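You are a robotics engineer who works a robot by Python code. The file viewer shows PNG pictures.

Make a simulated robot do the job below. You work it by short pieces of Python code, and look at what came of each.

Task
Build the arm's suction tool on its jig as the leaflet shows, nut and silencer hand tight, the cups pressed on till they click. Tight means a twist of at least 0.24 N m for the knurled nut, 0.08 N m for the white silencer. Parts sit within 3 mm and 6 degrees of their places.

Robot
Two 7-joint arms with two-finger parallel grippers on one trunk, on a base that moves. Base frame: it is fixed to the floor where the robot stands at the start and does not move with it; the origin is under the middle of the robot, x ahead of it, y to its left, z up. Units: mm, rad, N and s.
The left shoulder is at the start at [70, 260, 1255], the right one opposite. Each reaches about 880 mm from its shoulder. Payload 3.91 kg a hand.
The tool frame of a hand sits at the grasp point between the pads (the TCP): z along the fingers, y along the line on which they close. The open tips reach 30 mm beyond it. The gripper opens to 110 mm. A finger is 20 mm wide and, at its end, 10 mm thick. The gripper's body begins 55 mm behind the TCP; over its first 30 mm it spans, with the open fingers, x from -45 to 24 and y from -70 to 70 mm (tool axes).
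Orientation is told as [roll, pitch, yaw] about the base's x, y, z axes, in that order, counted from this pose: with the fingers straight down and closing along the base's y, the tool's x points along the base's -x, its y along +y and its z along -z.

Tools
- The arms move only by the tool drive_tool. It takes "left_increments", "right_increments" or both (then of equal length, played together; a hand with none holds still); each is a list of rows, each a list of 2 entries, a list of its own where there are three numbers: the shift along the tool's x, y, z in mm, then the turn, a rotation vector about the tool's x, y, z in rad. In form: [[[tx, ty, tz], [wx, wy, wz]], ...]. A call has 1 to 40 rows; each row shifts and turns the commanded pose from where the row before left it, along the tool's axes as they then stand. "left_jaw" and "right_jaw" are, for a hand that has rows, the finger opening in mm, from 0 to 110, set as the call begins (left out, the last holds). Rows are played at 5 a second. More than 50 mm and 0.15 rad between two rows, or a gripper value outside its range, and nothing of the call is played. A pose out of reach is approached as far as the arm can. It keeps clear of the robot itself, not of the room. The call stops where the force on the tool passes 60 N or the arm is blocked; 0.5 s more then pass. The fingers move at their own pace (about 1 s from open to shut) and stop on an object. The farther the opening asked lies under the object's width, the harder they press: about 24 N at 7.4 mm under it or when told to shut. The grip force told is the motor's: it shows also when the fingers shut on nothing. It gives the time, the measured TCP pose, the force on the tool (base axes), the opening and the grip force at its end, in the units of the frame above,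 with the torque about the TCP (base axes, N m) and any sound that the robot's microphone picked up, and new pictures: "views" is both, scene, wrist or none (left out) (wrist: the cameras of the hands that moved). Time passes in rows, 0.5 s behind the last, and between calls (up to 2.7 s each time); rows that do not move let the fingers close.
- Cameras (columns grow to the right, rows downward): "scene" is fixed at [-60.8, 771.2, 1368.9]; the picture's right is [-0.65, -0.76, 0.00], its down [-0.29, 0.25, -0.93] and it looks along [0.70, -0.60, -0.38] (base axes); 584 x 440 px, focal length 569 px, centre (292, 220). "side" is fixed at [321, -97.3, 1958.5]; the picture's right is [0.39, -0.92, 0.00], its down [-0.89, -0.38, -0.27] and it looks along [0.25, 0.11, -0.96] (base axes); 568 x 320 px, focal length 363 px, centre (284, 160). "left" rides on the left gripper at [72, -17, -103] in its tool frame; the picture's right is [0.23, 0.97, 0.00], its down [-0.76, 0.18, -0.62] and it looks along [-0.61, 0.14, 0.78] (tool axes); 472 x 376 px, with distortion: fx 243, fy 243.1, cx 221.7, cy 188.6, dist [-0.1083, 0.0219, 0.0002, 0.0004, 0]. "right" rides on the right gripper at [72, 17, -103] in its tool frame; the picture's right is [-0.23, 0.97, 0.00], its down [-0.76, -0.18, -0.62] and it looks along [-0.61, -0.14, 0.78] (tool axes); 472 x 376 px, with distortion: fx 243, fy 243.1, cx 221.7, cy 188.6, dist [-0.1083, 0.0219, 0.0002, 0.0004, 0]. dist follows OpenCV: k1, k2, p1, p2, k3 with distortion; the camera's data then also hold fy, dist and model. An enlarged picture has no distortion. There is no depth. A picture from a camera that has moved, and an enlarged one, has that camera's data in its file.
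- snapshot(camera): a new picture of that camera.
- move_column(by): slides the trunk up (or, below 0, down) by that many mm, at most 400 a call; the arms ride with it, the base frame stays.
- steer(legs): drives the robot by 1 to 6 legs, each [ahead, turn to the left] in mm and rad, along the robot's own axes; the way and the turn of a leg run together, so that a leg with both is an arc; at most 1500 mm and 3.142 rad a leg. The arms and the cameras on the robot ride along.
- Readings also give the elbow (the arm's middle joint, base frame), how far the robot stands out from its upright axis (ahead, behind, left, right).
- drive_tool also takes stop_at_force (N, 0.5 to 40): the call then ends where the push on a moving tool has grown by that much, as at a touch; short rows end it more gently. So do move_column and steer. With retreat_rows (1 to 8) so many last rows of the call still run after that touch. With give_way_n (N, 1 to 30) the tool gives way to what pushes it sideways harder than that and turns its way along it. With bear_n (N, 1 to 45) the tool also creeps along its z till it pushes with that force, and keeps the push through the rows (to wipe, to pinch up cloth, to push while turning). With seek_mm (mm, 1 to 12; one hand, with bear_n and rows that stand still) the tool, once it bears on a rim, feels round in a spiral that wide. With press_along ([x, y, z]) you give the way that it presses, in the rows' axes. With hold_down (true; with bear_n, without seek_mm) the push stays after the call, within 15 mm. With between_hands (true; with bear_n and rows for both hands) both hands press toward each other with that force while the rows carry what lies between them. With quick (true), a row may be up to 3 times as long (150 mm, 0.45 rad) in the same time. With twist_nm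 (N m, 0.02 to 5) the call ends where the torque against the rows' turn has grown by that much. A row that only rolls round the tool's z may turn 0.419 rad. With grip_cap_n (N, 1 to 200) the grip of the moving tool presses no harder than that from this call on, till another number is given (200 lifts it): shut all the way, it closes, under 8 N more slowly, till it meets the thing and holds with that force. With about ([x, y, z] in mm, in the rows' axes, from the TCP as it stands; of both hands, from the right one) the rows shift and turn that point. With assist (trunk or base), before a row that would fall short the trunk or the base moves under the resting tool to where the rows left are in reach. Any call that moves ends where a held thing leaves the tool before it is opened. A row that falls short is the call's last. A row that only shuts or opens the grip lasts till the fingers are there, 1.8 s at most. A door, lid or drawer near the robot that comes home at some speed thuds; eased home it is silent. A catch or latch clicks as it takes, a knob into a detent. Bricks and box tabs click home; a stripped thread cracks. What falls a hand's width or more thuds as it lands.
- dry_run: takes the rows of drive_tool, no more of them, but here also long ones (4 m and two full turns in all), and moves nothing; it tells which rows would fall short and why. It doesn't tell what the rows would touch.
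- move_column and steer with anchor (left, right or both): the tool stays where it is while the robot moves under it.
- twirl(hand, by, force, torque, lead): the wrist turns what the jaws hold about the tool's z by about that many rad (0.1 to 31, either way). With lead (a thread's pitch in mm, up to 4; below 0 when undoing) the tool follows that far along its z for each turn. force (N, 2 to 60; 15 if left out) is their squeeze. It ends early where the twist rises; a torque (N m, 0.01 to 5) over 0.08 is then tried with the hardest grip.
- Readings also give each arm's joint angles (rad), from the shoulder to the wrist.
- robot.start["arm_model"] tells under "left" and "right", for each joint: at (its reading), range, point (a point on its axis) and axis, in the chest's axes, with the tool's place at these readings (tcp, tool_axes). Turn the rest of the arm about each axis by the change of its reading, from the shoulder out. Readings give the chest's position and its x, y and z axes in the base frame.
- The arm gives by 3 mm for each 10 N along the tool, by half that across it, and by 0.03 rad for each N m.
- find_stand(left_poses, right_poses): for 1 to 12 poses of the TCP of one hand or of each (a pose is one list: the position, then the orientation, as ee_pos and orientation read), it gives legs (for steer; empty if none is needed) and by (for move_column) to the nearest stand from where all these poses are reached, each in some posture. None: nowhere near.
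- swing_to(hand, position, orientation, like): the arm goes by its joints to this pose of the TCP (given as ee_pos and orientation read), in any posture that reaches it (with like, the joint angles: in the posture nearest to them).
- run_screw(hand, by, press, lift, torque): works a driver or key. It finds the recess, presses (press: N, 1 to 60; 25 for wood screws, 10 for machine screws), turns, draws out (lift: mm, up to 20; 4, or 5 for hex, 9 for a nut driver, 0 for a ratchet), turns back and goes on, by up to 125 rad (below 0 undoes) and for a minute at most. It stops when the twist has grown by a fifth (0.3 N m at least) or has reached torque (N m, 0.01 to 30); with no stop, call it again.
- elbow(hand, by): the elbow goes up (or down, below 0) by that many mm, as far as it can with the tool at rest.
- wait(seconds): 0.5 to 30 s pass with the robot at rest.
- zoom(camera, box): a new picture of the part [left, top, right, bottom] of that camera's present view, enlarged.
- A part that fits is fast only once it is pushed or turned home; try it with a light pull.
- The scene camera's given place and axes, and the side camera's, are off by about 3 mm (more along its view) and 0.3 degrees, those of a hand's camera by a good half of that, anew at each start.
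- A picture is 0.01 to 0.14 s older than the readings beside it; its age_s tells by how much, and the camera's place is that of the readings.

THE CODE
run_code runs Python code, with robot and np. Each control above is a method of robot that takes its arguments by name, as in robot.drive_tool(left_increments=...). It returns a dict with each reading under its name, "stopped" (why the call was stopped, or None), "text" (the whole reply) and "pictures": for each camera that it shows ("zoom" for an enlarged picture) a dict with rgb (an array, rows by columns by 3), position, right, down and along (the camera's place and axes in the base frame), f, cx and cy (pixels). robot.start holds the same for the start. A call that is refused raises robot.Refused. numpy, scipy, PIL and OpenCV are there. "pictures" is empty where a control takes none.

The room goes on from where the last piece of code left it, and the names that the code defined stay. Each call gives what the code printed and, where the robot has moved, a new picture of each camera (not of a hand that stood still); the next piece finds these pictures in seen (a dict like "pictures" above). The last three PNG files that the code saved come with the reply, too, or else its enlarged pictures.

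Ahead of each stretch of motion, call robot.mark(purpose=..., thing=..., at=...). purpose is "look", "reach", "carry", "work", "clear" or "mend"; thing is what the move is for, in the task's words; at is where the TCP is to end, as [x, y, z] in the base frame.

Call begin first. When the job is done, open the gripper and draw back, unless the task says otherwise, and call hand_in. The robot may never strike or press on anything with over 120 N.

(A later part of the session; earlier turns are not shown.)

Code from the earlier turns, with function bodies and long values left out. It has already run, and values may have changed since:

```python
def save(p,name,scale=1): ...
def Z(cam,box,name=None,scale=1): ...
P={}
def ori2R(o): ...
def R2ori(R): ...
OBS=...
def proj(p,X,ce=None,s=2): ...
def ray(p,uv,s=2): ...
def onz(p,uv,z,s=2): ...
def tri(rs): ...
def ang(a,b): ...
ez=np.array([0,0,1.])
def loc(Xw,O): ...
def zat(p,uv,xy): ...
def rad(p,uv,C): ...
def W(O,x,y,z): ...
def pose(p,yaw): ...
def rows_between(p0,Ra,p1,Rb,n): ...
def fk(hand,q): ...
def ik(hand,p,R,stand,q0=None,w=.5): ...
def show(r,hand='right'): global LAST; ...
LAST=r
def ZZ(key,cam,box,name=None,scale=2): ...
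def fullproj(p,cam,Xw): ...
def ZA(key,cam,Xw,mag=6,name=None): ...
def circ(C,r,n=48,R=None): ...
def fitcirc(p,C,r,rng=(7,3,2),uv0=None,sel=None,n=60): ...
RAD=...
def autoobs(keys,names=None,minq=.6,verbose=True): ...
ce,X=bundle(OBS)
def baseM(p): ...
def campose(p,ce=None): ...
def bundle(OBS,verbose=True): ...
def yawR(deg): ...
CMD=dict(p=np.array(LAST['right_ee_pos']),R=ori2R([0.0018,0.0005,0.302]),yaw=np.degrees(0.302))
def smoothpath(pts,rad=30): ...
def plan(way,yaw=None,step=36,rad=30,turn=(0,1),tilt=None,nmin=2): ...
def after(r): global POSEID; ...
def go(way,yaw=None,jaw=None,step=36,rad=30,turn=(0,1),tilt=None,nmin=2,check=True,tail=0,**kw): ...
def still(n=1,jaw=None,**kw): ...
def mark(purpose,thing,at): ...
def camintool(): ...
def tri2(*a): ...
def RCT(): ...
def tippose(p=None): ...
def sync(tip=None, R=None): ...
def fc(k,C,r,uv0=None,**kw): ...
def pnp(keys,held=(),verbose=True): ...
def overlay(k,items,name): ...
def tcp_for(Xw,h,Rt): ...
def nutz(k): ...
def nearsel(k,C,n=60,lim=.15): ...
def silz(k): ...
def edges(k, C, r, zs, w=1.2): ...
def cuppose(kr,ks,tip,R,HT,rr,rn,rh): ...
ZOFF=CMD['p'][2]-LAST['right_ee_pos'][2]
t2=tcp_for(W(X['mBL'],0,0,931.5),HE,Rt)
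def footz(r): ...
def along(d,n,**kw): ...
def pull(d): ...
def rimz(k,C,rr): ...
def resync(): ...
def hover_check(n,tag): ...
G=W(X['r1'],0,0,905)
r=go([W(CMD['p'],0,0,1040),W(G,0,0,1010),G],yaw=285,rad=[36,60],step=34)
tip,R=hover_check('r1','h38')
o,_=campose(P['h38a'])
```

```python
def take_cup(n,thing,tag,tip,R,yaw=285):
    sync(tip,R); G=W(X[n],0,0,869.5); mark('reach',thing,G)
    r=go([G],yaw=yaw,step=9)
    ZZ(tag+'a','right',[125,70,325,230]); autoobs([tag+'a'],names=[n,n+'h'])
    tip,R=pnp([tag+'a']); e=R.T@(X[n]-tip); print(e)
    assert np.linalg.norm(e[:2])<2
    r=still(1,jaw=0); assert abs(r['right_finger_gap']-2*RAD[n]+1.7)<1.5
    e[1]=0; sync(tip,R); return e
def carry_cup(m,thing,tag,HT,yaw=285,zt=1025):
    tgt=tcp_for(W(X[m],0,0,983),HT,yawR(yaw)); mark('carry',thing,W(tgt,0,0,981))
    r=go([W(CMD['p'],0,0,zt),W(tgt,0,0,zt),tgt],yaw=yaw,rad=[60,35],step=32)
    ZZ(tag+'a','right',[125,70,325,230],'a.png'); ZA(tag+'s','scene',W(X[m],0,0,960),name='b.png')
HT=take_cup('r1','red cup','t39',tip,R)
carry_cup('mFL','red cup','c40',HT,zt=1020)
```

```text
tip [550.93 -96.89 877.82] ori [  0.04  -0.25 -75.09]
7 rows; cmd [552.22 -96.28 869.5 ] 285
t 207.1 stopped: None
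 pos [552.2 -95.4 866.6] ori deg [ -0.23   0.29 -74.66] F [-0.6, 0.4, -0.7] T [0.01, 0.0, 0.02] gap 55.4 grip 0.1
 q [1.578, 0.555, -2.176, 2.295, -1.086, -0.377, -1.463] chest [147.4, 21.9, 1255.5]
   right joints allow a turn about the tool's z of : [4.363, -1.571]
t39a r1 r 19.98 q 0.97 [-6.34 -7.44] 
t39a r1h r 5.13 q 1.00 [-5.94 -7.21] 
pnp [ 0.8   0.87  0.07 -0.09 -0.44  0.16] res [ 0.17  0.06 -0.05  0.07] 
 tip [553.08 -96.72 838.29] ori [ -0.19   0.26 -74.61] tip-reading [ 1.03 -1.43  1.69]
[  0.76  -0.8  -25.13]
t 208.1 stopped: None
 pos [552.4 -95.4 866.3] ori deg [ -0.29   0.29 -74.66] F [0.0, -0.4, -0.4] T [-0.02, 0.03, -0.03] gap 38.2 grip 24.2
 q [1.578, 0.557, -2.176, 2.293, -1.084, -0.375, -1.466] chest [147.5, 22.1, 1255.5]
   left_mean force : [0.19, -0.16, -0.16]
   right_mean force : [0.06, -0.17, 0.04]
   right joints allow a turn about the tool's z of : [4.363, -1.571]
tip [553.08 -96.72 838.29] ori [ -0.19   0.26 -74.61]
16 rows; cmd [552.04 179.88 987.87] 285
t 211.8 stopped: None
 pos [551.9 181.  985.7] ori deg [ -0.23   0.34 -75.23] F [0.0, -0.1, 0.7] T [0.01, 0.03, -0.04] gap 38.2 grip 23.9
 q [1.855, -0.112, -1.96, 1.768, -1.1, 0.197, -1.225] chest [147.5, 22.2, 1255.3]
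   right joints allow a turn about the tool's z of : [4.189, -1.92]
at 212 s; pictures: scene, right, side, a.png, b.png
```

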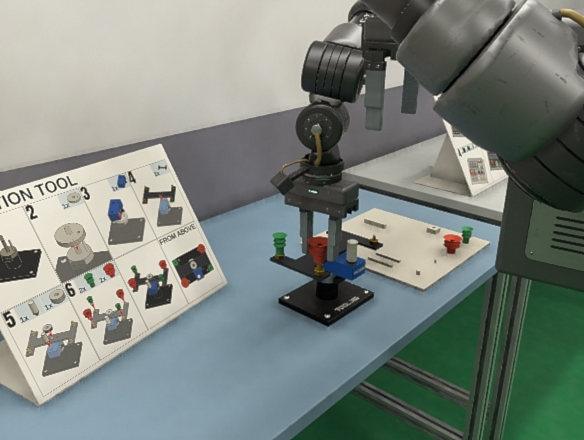

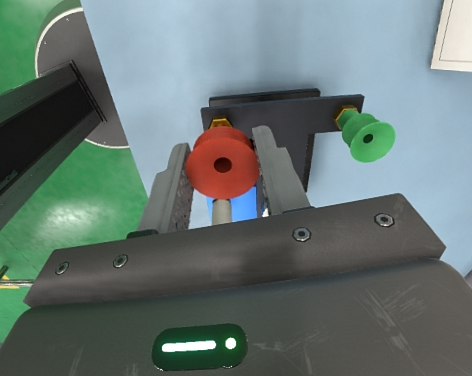

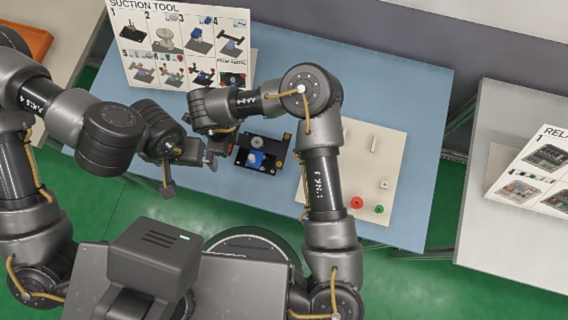

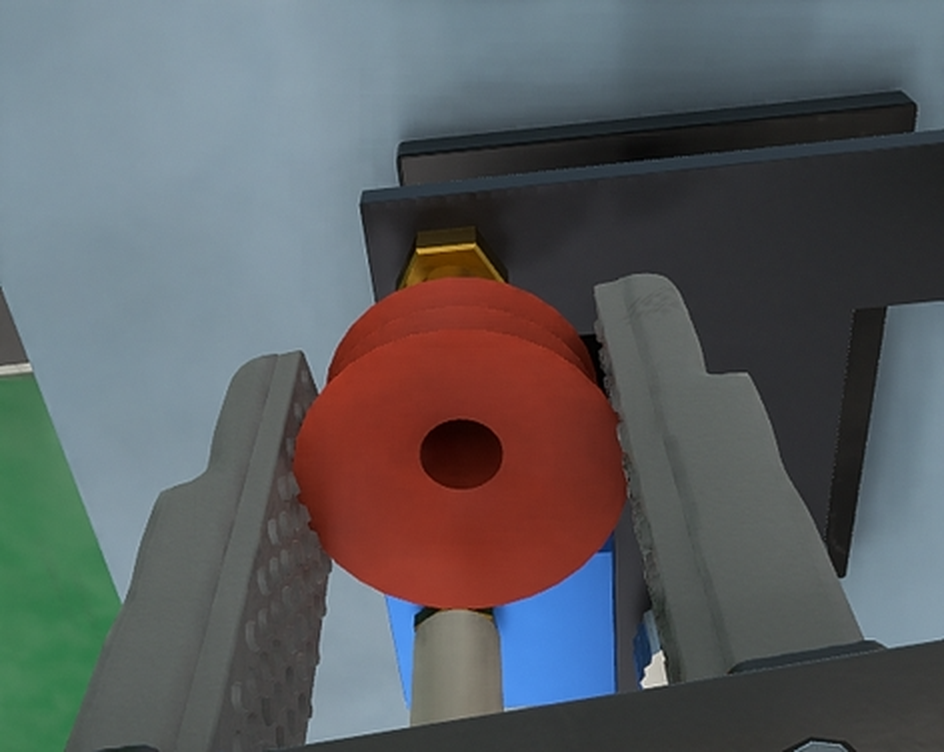

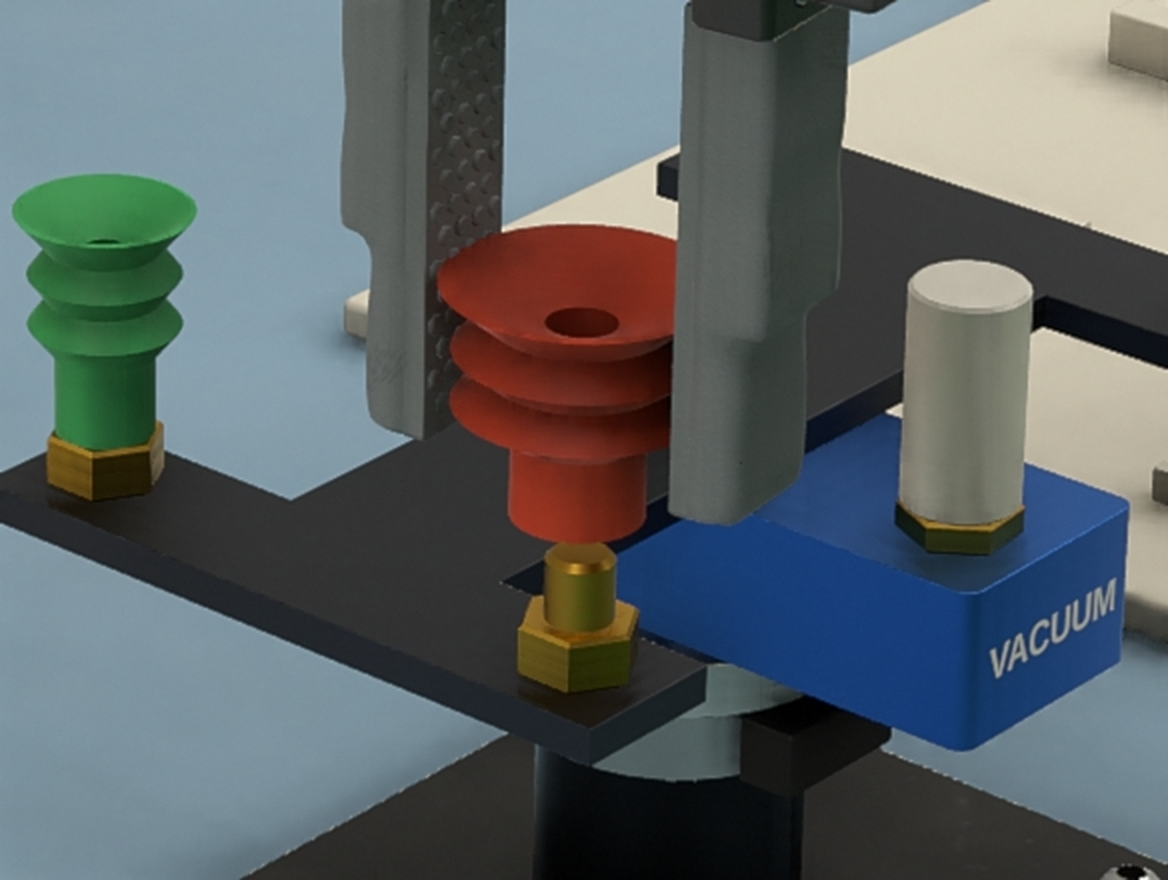

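```python
X['GBL']=W(X['mBL'],0,0,967.55); X['GBLh']=W(X['mBL'],0,0,961.6); RAD['GBL']=13.5; RAD['GBLh']=3.1
ZZ('c40j','right',[310,90,430,186]); autoobs(['c40j'],names=['GBL','GBLh'])
def align(tag,keys,m,HT,rr,rn,rh):
    tip,R=pnp(keys,verbose=False)
    Hh=HT+[0,0,5.95]; fh=fc(tag+'a',tip+R@Hh,rh); Hh=R.T@(onz(P[tag+'a'],fh[1],(tip+R@Hh)[2])-tip)
    fr=fc(tag+'a',tip+R@HT,rr); Hr=R.T@(onz(P[tag+'a'],fr[1],(tip+R@HT)[2])-tip); print('in hand: rim',Hr,'hole',Hh)
    held=[(fc(tag+'s',tip+R@Hh,rh),Hh)] if rh>4 else [(fc(tag+'s',tip+R@Hr,rr),Hr)]
    tip,R=pnp(keys,held)
    bt=tip+R@(Hh+[0,0,29.05]); s,r_,nn=edges(tag+'s',bt,rn,np.arange(bt[2]+.5,bt[2]+3,.5)); print('neck sideways',s,r_)
    bt[:2]+=s*nn
    s2,r2,_=edges(tag+'s',X[m],rh-.15,np.arange(936,939,.5)); print('nipple sideways',s2,r2)
    print('foot - nipple',bt-X[m]); return tip,R,R.T@(bt-tip)
tip,R,HE=align('c40',['c40j'],'mFL',HT,20,9.4,5.1)
def hexpts(C,z): 
    a=np.radians(7.6+60*np.arange(6)); return np.c_[C[0]+9.2*np.cos(a),C[1]+9.2*np.sin(a),np.full(6,z)]
print(proj(P['c40a'],hexpts(X['mFL'],932.3)))
```

```text
c40j GBL r 13.53 q 0.98 [-10.29  -1.64] 
c40j GBLh r 3.15 q 1.00 [-10.13  -1.76] 
   c40a [461.39 455.29] r 5.13 q 1.00
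   c40a [461.53 482.37] r 19.98 q 0.73
in hand: rim [  0.56  -0.1  -25.13] hole [  0.53  -0.09 -19.18]
   c40s [582.2  322.73] r 5.06 q 1.00
pnp [ 1.03  0.16 -0.2   0.29 -1.55  0.34] res [-0.37  0.02 -0.02  0.28  1.08  0.18] 
 tip [553.16 179.56 957.53] ori [ -0.14   0.28 -75.17] tip-reading [ 1.42 -1.58  1.83]
neck sideways -0.19 9.6
nipple sideways 0.15 5.01
foot - nipple [ 1.19 -0.38  5.47]
[[512.56 290.26]
 [478.14 243.93]
 [417.53 250.11]
 [394.79 301.91]
 [430.25 345.18]
 [487.5  339.68]]
at 212 s; pictures: 286_zoom.png
```

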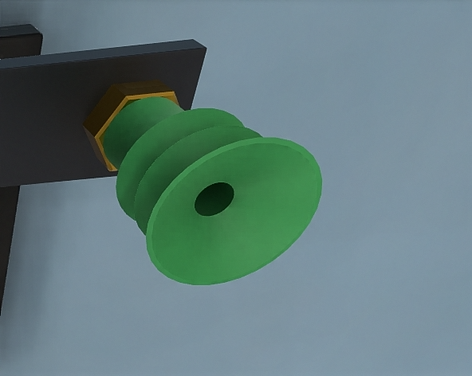

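```python
def fit_cup(m,thing,tag,tip,R,yaw=285):
    global ZOFF
    sync(tip,R); Rt=yawR(yaw); ZOFF=CMD['p'][2]-LAST['right_ee_pos'][2]
    t1=tcp_for(W(X[m],0,0,945.5),HE,Rt); t2=tcp_for(W(X[m],0,0,932.5),HE,Rt)
    mark('carry',thing,t2)
    r=go([t1,t2],yaw=yaw,step=1.5,rad=1,stop_at_force=4); print('foot z',footz(r))
    if footz(r)<940.9 and np.linalg.norm(r['right_wrist_force'][:2])<4:
        mark('work',thing,t2)
        n=int(round(footz(r)-932.5+7))
        r=along(1.0,n,stop_at_force=24); print('foot z',footz(r))
    ZZ(tag+'a','right',[125,70,325,230],'a.png'); ZA(tag+'s','scene',W(X[m],0,0,960),name='b.png'); return r
X['mFL'][:2]+=[-.15,-.1]
r=fit_cup('mFL','red cup','f41',tip,R); print(rimz('f41s',X['mFL'],19.95))
```

```text
tip [553.16 179.56 957.53] ori [ -0.14   0.28 -75.17]
13 rows; cmd [551.79 179.88 972.37] 285
t 214.5 stopped: None
 pos [549.6 181.5 971.9] ori deg [  0.11   0.   -75.17] F [1.0, 0.6, 0.3] T [0.02, 0.0, -0.01] gap 38.2 grip 23.8
 q [1.829, -0.124, -1.977, 1.761, -1.096, 0.169, -1.222] chest [147.5, 22.4, 1255.3]
   right joints allow a turn about the tool's z of : [4.189, -1.92]
foot z 933.8656240927711
t 216.4 stopped: None
 pos [550.3 179.6 969.8] ori deg [ -0.11  -0.06 -75.06] F [1.2, -1.3, 19.7] T [-0.06, 0.2, 0.02] gap 38.2 grip 24.3
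 q [1.824, -0.124, -1.979, 1.751, -1.094, 0.175, -1.234] chest [146.6, 22.0, 1255.0]
   right joints allow a turn about the tool's z of : [4.189, -1.92]
   heard : snap
foot z 931.7656240927711
(array([ -0.1 , 967.39]), array([19.98,  0.6 ]))
at 216 s; pictures: scene, right, side, a.png, b.png
```

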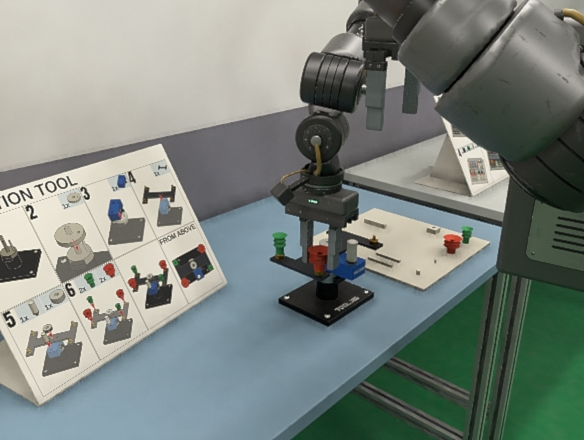

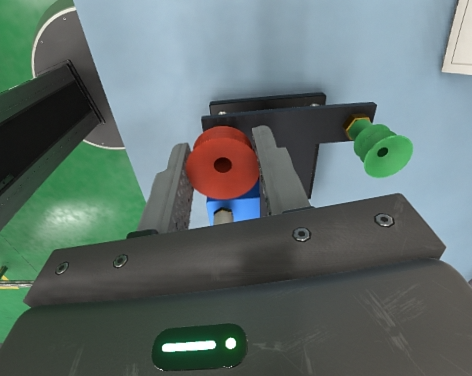

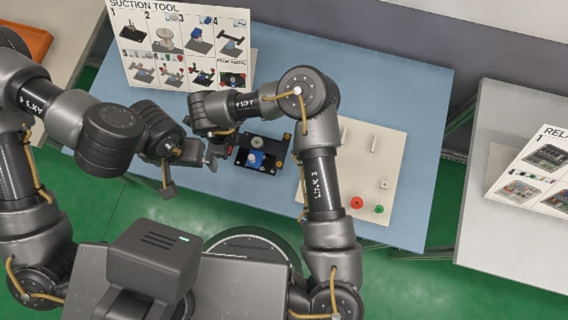

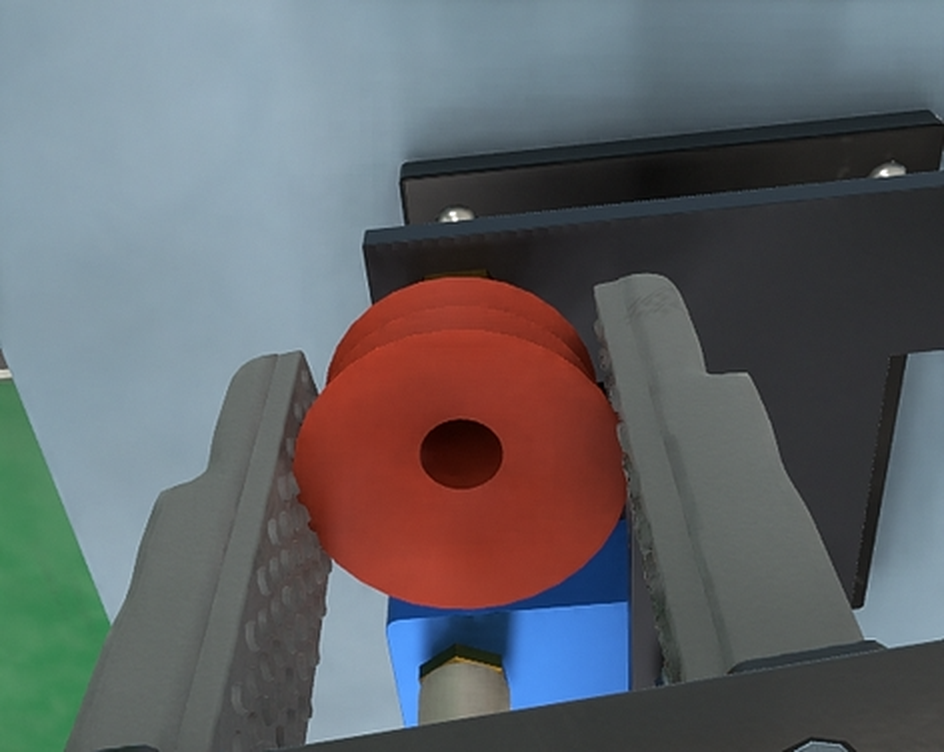

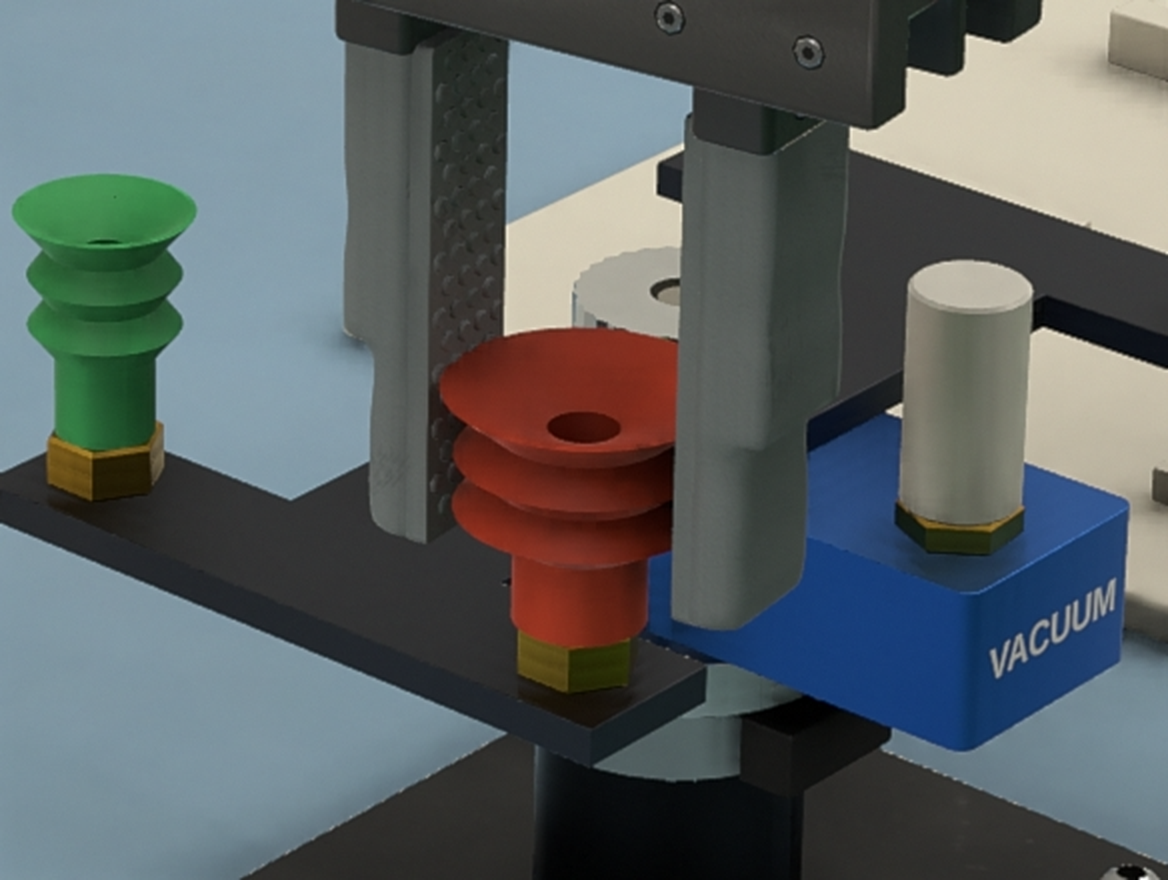

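```python
def check_cup(m,thing,tag,d,rr):
    z0=LAST['right_ee_pos'][2]; mark('work',thing,W(X[m],0,0,972.5))
    r=pull(d); ZA(tag,'scene',W(X[m],0,0,960)); print(rimz(tag,X[m],rr),'rise',r['right_ee_pos'][2]-z0)
    return r['right_mean force'][2]<-1.5 and abs(rimz(tag,X[m],rr)[0][1]-967.6)<.9
def leave_to(m,thing,n,thing2,jaw,yaw=285):
    mark('clear',thing,W(X[m],0,0,1020)); still(1,jaw=55 if thing=='red cup' else max(jaw,42)); resync()
    G=W(X[n],0,0,905); mark('reach',thing2,W(G,0,0,869.5))
    return go([W(CMD['p'],0,0,1042),W(G,0,0,1010),G],yaw=yaw,rad=[36,70],step=36)
ok=check_cup('mFL','red cup','p42',8.8,19.95); print(ok)
if ok:
    leave_to('mFL','red cup','r2','red cup',55)
    tip,R=hover_check('r2','h43'); ZZ('sc43j','scene',[255,195,402,305],'c.png'); print(rimz('sc43j',X['mFL'],19.95))
```

```text
t 217.7 stopped: None
 pos [550.4 179.6 969.8] ori deg [ -0.23  -0.29 -75.17] F [-0.1, 0.1, -5.4] T [0.08, 0.16, -0.04] gap 38.2 grip 23.9
 q [1.826, -0.126, -1.977, 1.754, -1.098, 0.176, -1.229] chest [149.4, 22.8, 1255.0]
   left_mean force : [-0.17, -0.08, 0.07]
   right_mean force : [-0.72, -0.51, -4.37]
   right joints allow a turn about the tool's z of : [4.189, -1.92]
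(array([ -0.18, 967.5 ]), array([19.92,  0.73])) rise 0.0
True
t 218.7 stopped: None
 pos [550.7 179.8 969.9] ori deg [ -0.23  -0.17 -75.17] F [0.7, 0.1, 0.8] T [0.01, 0.0, 0.0] gap 55.1 grip 0.0
 q [1.826, -0.126, -1.979, 1.751, -1.098, 0.178, -1.232] chest [149.0, 22.7, 1255.1]
   left_mean force : [0.14, 0.16, -0.05]
   right_mean force : [-0.42, -0.13, 0.3]
   right joints allow a turn about the tool's z of : [4.189, -1.92]
tip [552.11 178.98 941.3 ] ori [ -0.23  -0.17 -75.17]
Traceback (most recent call last):
  File "code63", line 12, in <module>
    leave_to('mFL','red cup','r2','red cup',55)
    ~~~~~~~~^^^^^^^^^^^^^^^^^^^^^^^^^^^^^^^^^^^
  File "code63", line 9, in leave_to
    return go([W(CMD['p'],0,0,1042),W(G,0,0,1010),G],yaw=yaw,rad=[36,70],step=36)
  File "code16", line 36, in go
    if 'every row is in reach' not in d['text']: raise RuntimeError(d['text'])
                                                 ^^^^^^^^^^^^^^^^^^^^^^^^^^^^^
RuntimeError: right hand would fall short: row 12, 13 (row 12: joint 3, 4 at its end (1 is at the shoulder); short by 12.0 mm and 0.0 rad; another posture of the arm reaches the last pose; with assist the robot looks for a place from which the rows are in reach)
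at 219 s; pictures: scene, right, side, 296_zoom.png
```

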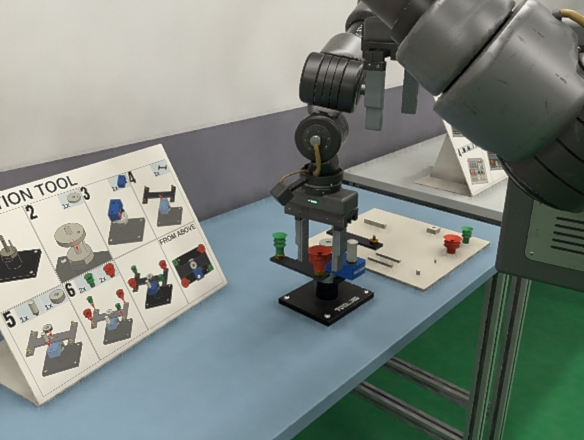

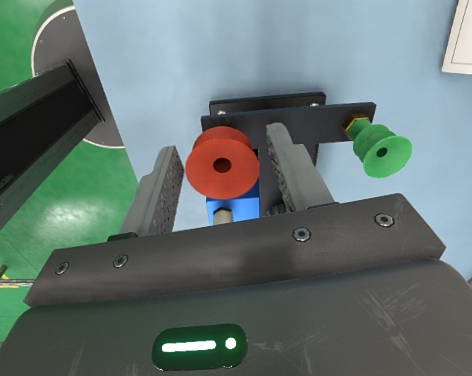

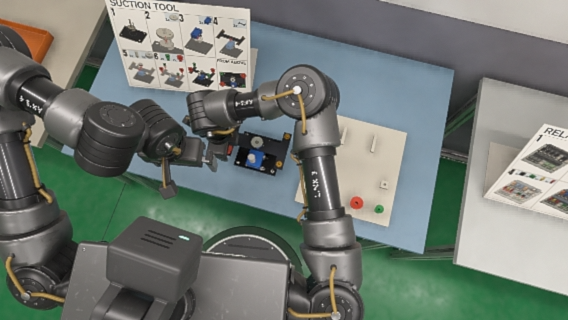

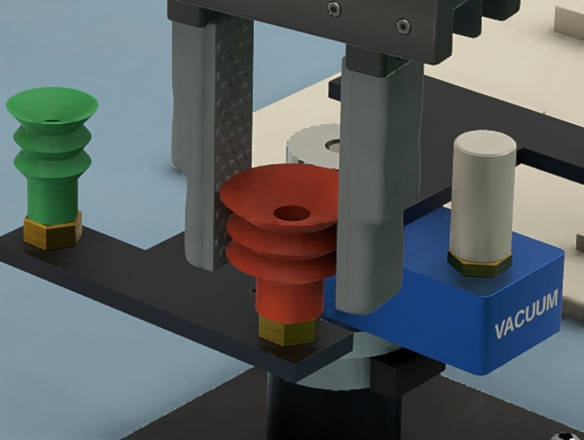

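```python
G=W(X['r2'],0,0,905)
def tryway(way,**k):
    rows,_=plan(way,**k); t=robot.dry_run(right_increments=rows)['text']; print(t); return 'every row is in reach' in t
way=[W(CMD['p'],0,0,1040),np.array([615,-60,1025]),W(G,0,0,955),G]
if tryway(way,yaw=285,rad=[36,100,45],step=36):
    mark('reach','red cup',W(G,0,0,869.5))
    r=go(way,yaw=285,rad=[36,100,45],step=36)
    tip,R=hover_check('r2','h43'); ZZ('sc43j','scene',[255,195,402,305],'c.png'); print(rimz('sc43j',X['mFL'],19.95))
```

```text
every row is in reach
17 rows; cmd [ 570.01 -235.1   905.  ] 285
t 222.7 stopped: None
 pos [ 569.1 -234.5  906.4] ori deg [  0.23  -0.17 -74.94] F [0.8, -0.6, -0.9] T [0.0, -0.01, -0.04] gap 55.1 grip 0.0
 q [1.724, 1.063, -2.197, 2.396, -1.169, -0.309, -1.85] chest [148.7, 21.5, 1252.6]
   right joints allow a turn about the tool's z of : [4.712, -1.047]
scene (array([574.32, 494.07]), np.float64(19.910974634519626), np.float64(0.85), array([0.13, 0.27]))
h43a r2 r 19.89 q 0.93 [0.26 0.38] 
h43a r2h r 5.10 q 1.00 [0.17 0.42] 
pnp [ 0.06 -0.04 -0.01  0.12 -0.44 -0.67] res [-0.06  0.02  0.08 -0.03] 
 tip [ 571.12 -234.62  877.03] ori [  0.3   -0.2  -74.96] tip-reading [ 1.88 -0.07  0.63]
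[-0.13 -1.27 13.54]
(array([  0.01, 967.41]), array([19.92,  0.97]))
at 223 s; pictures: scene, right, side, a.png, b.png, c.png
```

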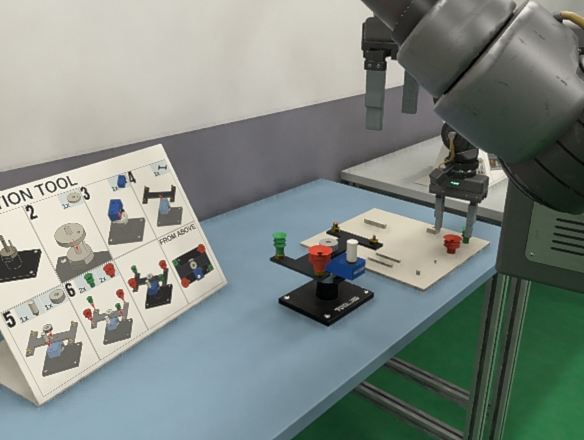

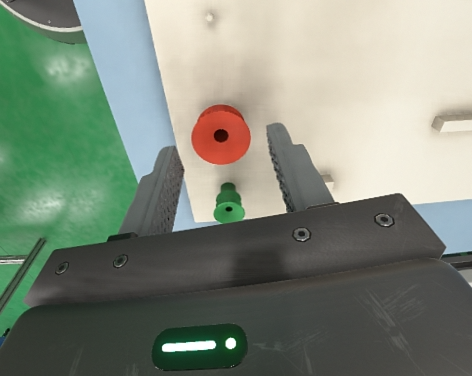

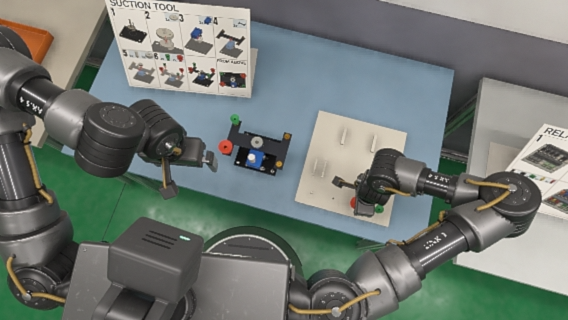

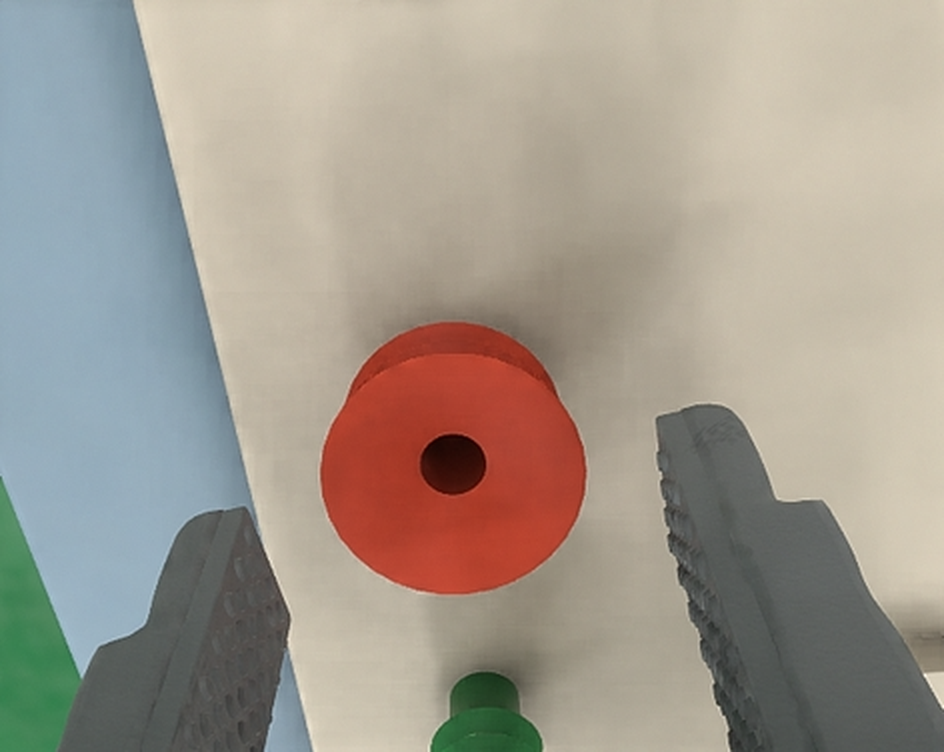

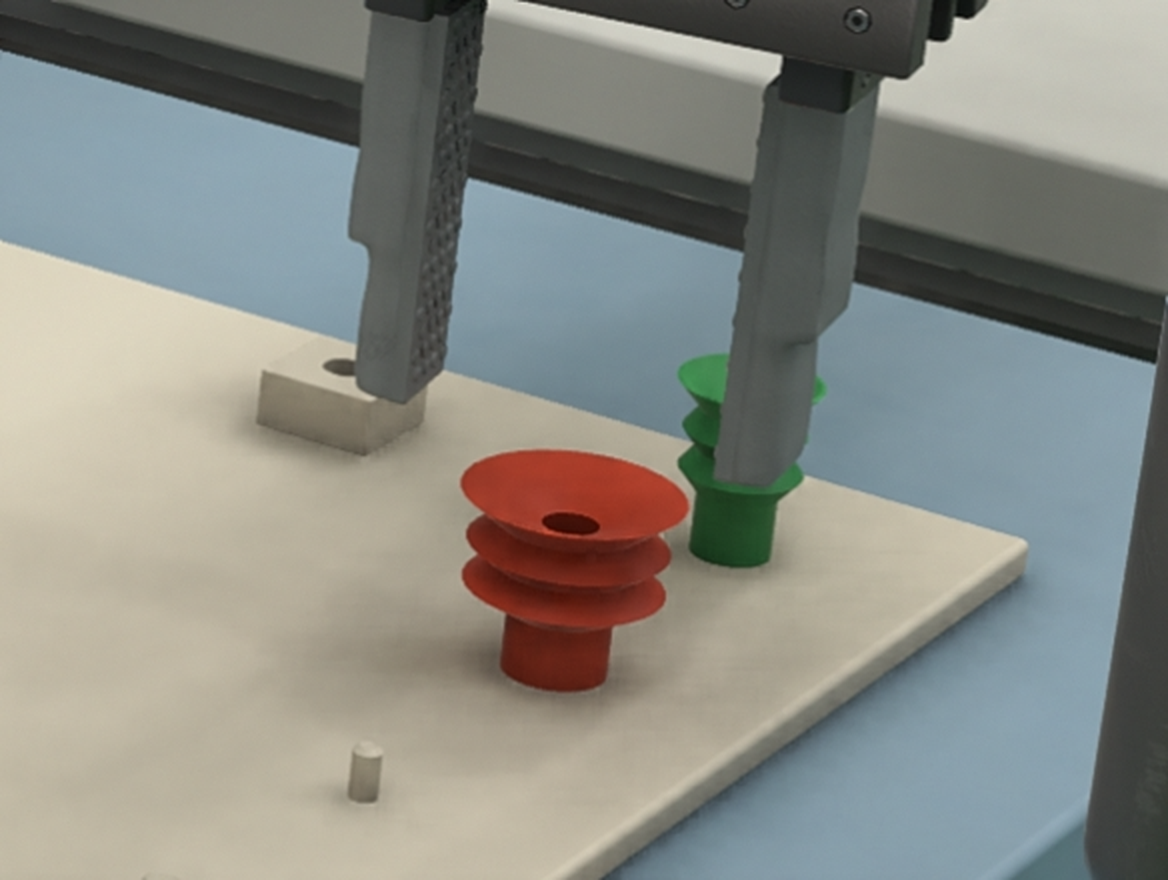

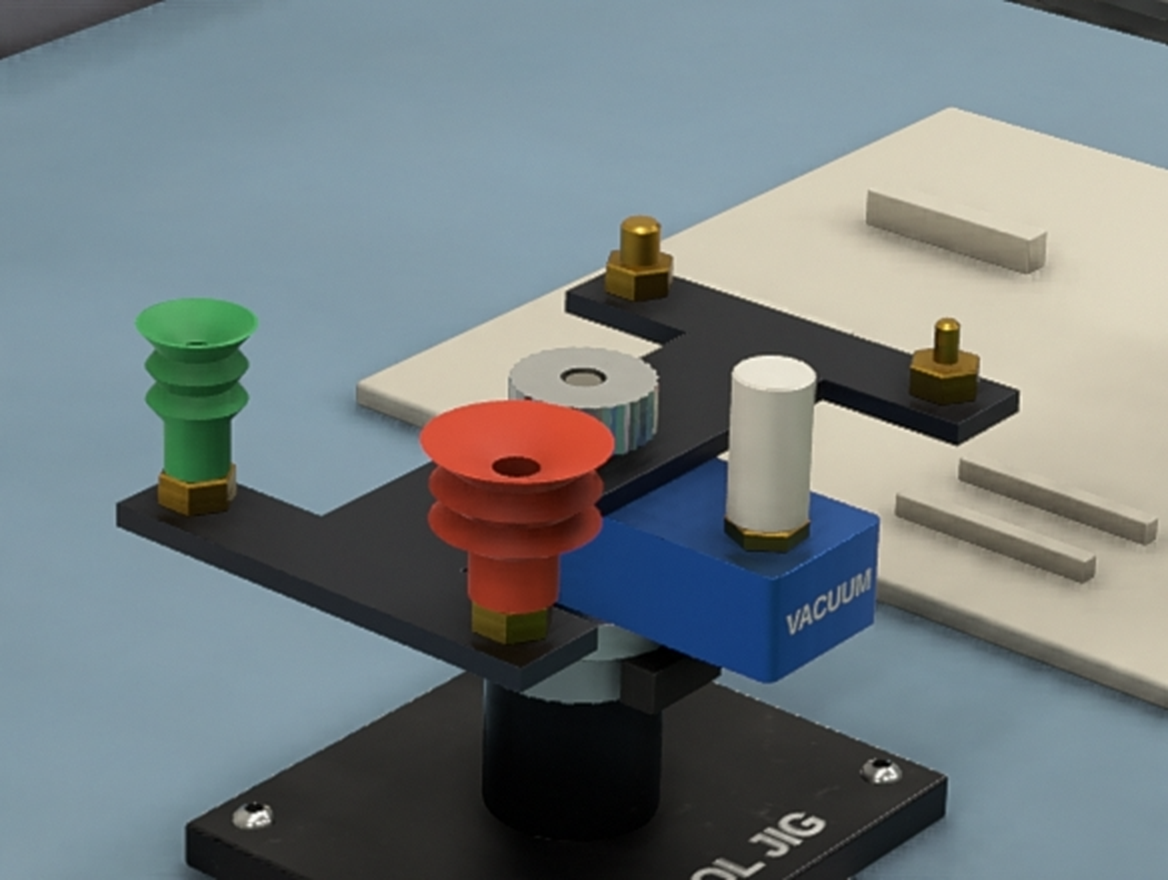

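```python
def carry_cup(m,thing,tag,HT,via,yaw=285):
    tgt=tcp_for(W(X[m],0,0,983),HT,yawR(yaw)); mark('carry',thing,W(tgt,0,0,981))
    r=go([W(CMD['p'],0,0,935),np.array(via,float),W(tgt,0,0,1012),tgt],yaw=yaw,rad=[35,60,22],step=30)
    ZZ(tag+'a','right',[125,70,325,230],'a.png'); ZA(tag+'s','scene',W(X[m],0,0,960),name='b.png')
HT=take_cup('r2','red cup','t44',tip,R)
carry_cup('mBR','red cup','c45',HT,[635,-65,1008])
ZZ('c45j','right',[40,0,280,191],'c.png');
```

```text
tip [ 571.12 -234.62  877.03] ori [  0.3   -0.2  -74.96]
7 rows; cmd [ 570.01 -235.1   869.5 ] 285
t 224.6 stopped: None
 pos [ 567.9 -234.   869.8] ori deg [  0.    -0.06 -74.89] F [-0.4, 0.5, -0.6] T [-0.01, -0.02, 0.01] gap 55.1 grip 0.0
 q [1.555, 1.065, -2.136, 2.316, -1.127, -0.387, -1.934] chest [149.4, 20.3, 1255.5]
   right joints allow a turn about the tool's z of : [4.887, -1.047]
t44a r2 r 20.01 q 0.92 [-15.07   2.22] 
t44a r2h r 5.14 q 1.00 [-14.51   1.89] 
pnp [ 1.82 -0.36 -0.03 -0.87  0.04 -0.04] res [ 0.18 -0.17  0.1   0.11] 
 tip [ 569.54 -234.26  840.64] ori [  0.06   0.02 -74.86] tip-reading [ 1.63 -0.23  0.84]
[ -0.93   0.26 -22.84]
t 225.6 stopped: None
 pos [ 568.3 -234.1  870. ] ori deg [ -0.06   0.06 -74.89] F [0.0, -0.1, 1.1] T [0.05, -0.01, -0.02] gap 37.9 grip 24.2
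 q [1.555, 1.065, -2.135, 2.314, -1.127, -0.386, -1.937] chest [149.3, 20.4, 1255.5]
   left_mean force : [-0.08, 0.23, -0.14]
   right_mean force : [-0.03, -0.04, 0.02]
   right joints allow a turn about the tool's z of : [4.887, -1.047]
tip [ 569.54 -234.26  840.64] ori [  0.06   0.02 -74.86]
15 rows; cmd [662.09  34.71 990.16] 285
t 229.0 stopped: None
 pos [660.8  34.4 989. ] ori deg [ -0.06  -0.06 -74.89] F [0.0, -0.3, -0.7] T [0.01, -0.04, -0.01] gap 37.9 grip 24.1
 q [1.824, 0.328, -1.97, 1.868, -1.199, 0.138, -1.585] chest [149.4, 20.1, 1255.5]
   right joints allow a turn about the tool's z of : [4.538, -1.396]
at 229 s; pictures: scene, right, side, a.png, b.png, c.png
```

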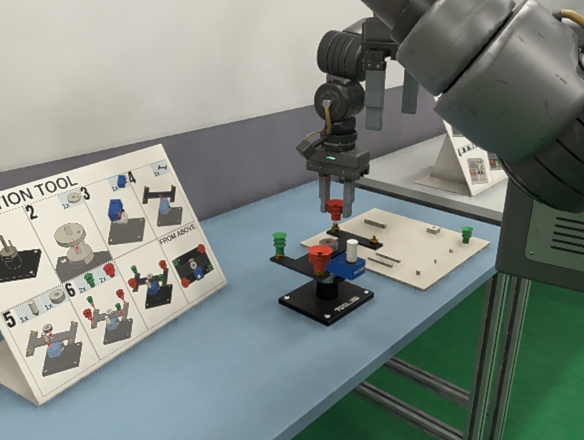

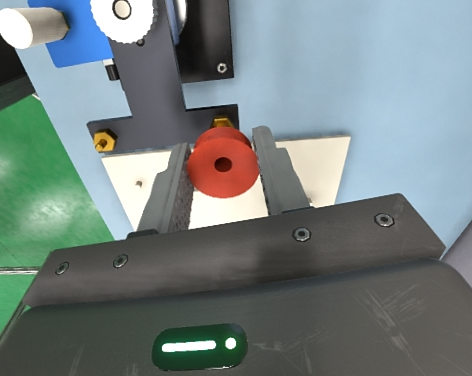

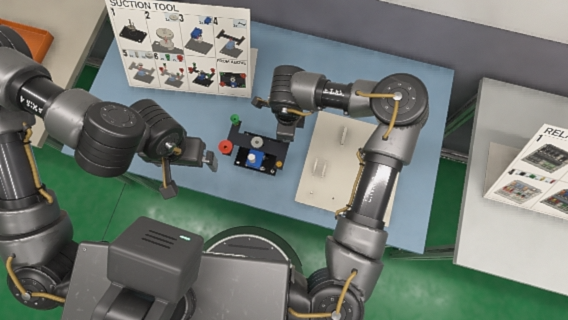

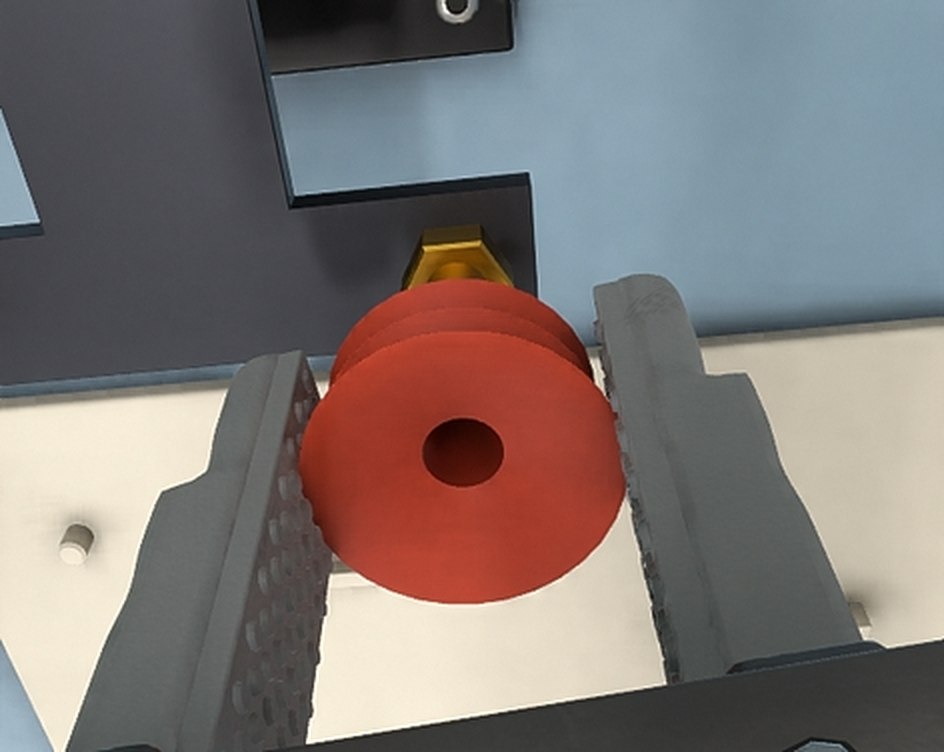

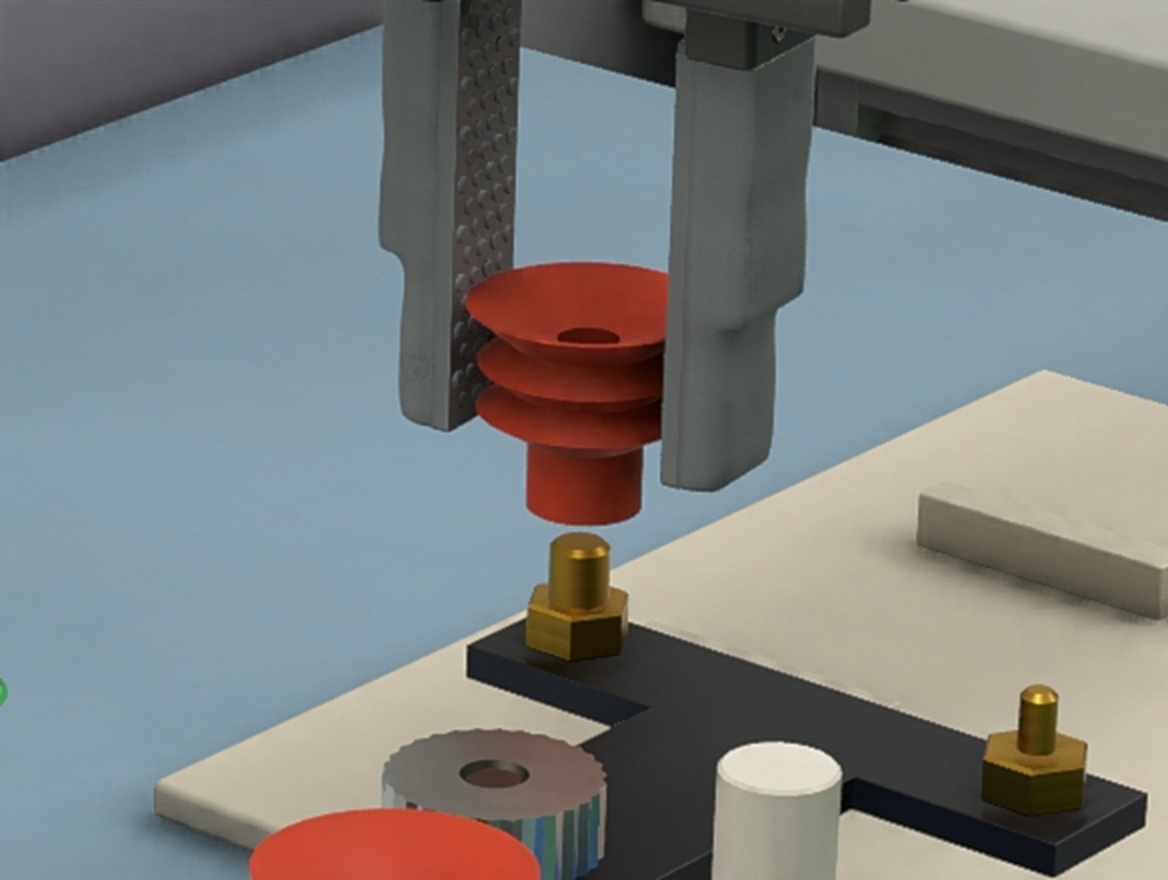

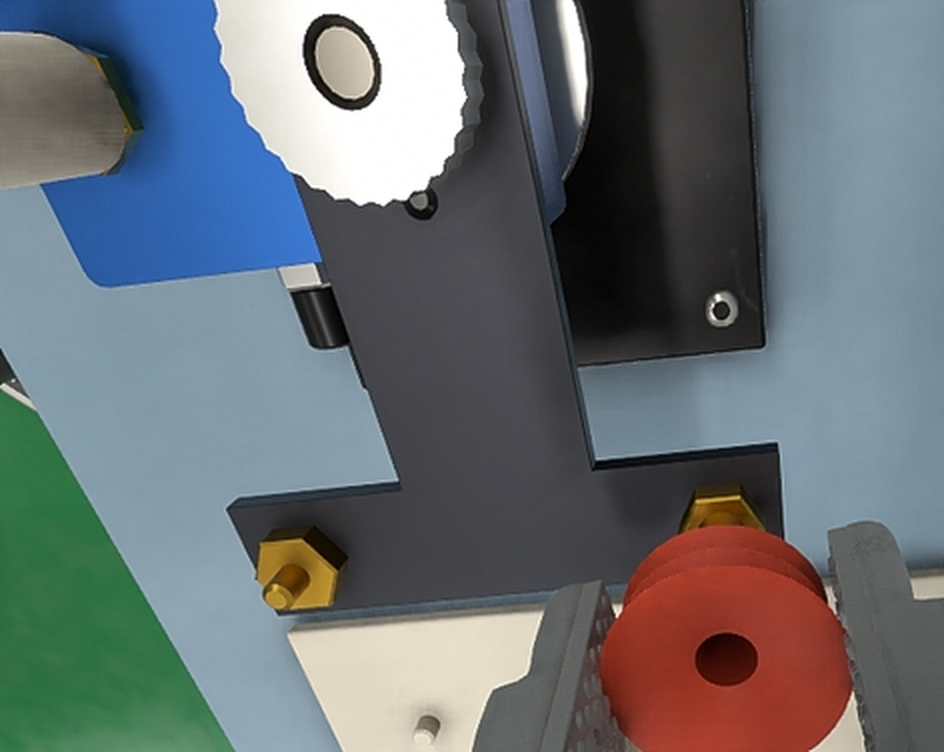

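```python
OBS['c45j']={'N':tuple(fc('c45j',X['N'],5.3,(343,62),rng=(2,1.5))[1]),'sBR':tuple(fc('c45j',X['sBR'],2.35,(721,311))[1])}
def align(tag,keys,m,HT,rr,rn,rh):
    tip,R=pnp(keys,verbose=False)
    Hh=HT+[0,0,5.95]; fh=fc(tag+'a',tip+R@Hh,rh); Hh=R.T@(onz(P[tag+'a'],fh[1],(tip+R@Hh)[2])-tip)
    fr=fc(tag+'a',tip+R@HT,rr); Hr=R.T@(onz(P[tag+'a'],fr[1],(tip+R@HT)[2])-tip); print('in hand: rim',Hr,'hole',Hh)
    tip,R=pnp(keys,[(fc(tag+'s',tip+R@Hr,rr),Hr)])
    bt=tip+R@(Hh+[0,0,29.05]); s,r_,nn=edges(tag+'s',bt,rn,np.arange(bt[2]+.5,bt[2]+3,.5)); print('neck sideways',s,r_)
    bt[:2]+=s*nn
    s2,r2,_=edges(tag+'s',X[m],rh-.15,np.arange(937.5,940,.5)); print('nipple sideways',s2,r2)
    print('foot - nipple',bt-X[m]); return tip,R,R.T@(bt-tip)
tip,R,HE=align('c45',['c45j'],'mBR',HT,20,9.4,5.1)
print(proj(P['c45a'],hexpts(X['mBR'],932.5))[1:3],'seen (481,241),(423,247)'); print(proj(P['c45j'],X['mFR']),'seen (275,599)')
```

```text
c45j [342.53  63.51] r 5.29 q 1.00
   c45j [721.55 310.9 ] r 2.34 q 1.00
   c45a [463.17 453.54] r 5.15 q 1.00
   c45a [463.63 480.16] r 20.04 q 0.82
in hand: rim [ -0.72  -0.13 -22.84] hole [ -0.72  -0.14 -16.89]
   c45s [588.45 304.42] r 19.78 q 0.62
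pnp [-0.11 -0.06 -0.24 -0.75 -0.04 -0.64] res [-0.35  0.38 -0.07 -0.09  0.6  -0.08] 
 tip [663.    33.7  960.54] ori [ -0.04   0.01 -74.87] tip-reading [ 2.22 -0.67  1.54]
neck sideways 0.24 9.4
nipple sideways 0.0 4.89
foot - nipple [ 0.53 -1.01  6.18]
[[481.7  242.18]
 [422.01 248.04]] seen (481,241),(423,247)
[277.09 599.67] seen (275,599)
at 229 s; pictures: none, as the robot has not moved
```

```python
r=fit_cup('mBR','red cup','f46',tip,R); print(rimz('f46s',X['mBR'],19.95))
```

```text
tip [663.    33.7  960.54] ori [ -0.04   0.01 -74.87]
13 rows; cmd [662.46  34.7  974.66] 285
t 231.4 stopped: stopped in row 9 (right hand): the force on the tool changed by as much as was asked; the commanded pose now lies on the row's line, as far along as the tool got
 pos [661.4  35.2 980.7] ori deg [ -0.06  -0.06 -74.89] F [0.6, 0.0, 0.9] T [0.0, 0.03, 0.01] gap 37.9 grip 23.9
 q [1.808, 0.325, -1.976, 1.861, -1.194, 0.124, -1.587] chest [149.3, 20.4, 1255.4]
   right joints allow a turn about the tool's z of : [4.538, -1.396]
   stopped in row 9 (right hand) : the force on the tool changed by as much as was asked; the commanded pose now lies on the row's line, as far along as the tool got
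foot z 940.0776100745927
t 234.6 stopped: None
 pos [661.5  34.7 972. ] ori deg [  0.17  -0.11 -74.89] F [2.7, -4.7, 17.9] T [-0.05, 0.06, 0.08] gap 37.9 grip 24.1
 q [1.791, 0.323, -1.983, 1.854, -1.189, 0.103, -1.592] chest [147.7, 22.2, 1254.1]
   right joints allow a turn about the tool's z of : [4.538, -1.396]
   heard : snap
foot z 931.3776100745927
(array([  0.08, 967.46]), array([20.06,  0.72]))
at 235 s; pictures: scene, right, side, a.png, b.png
```

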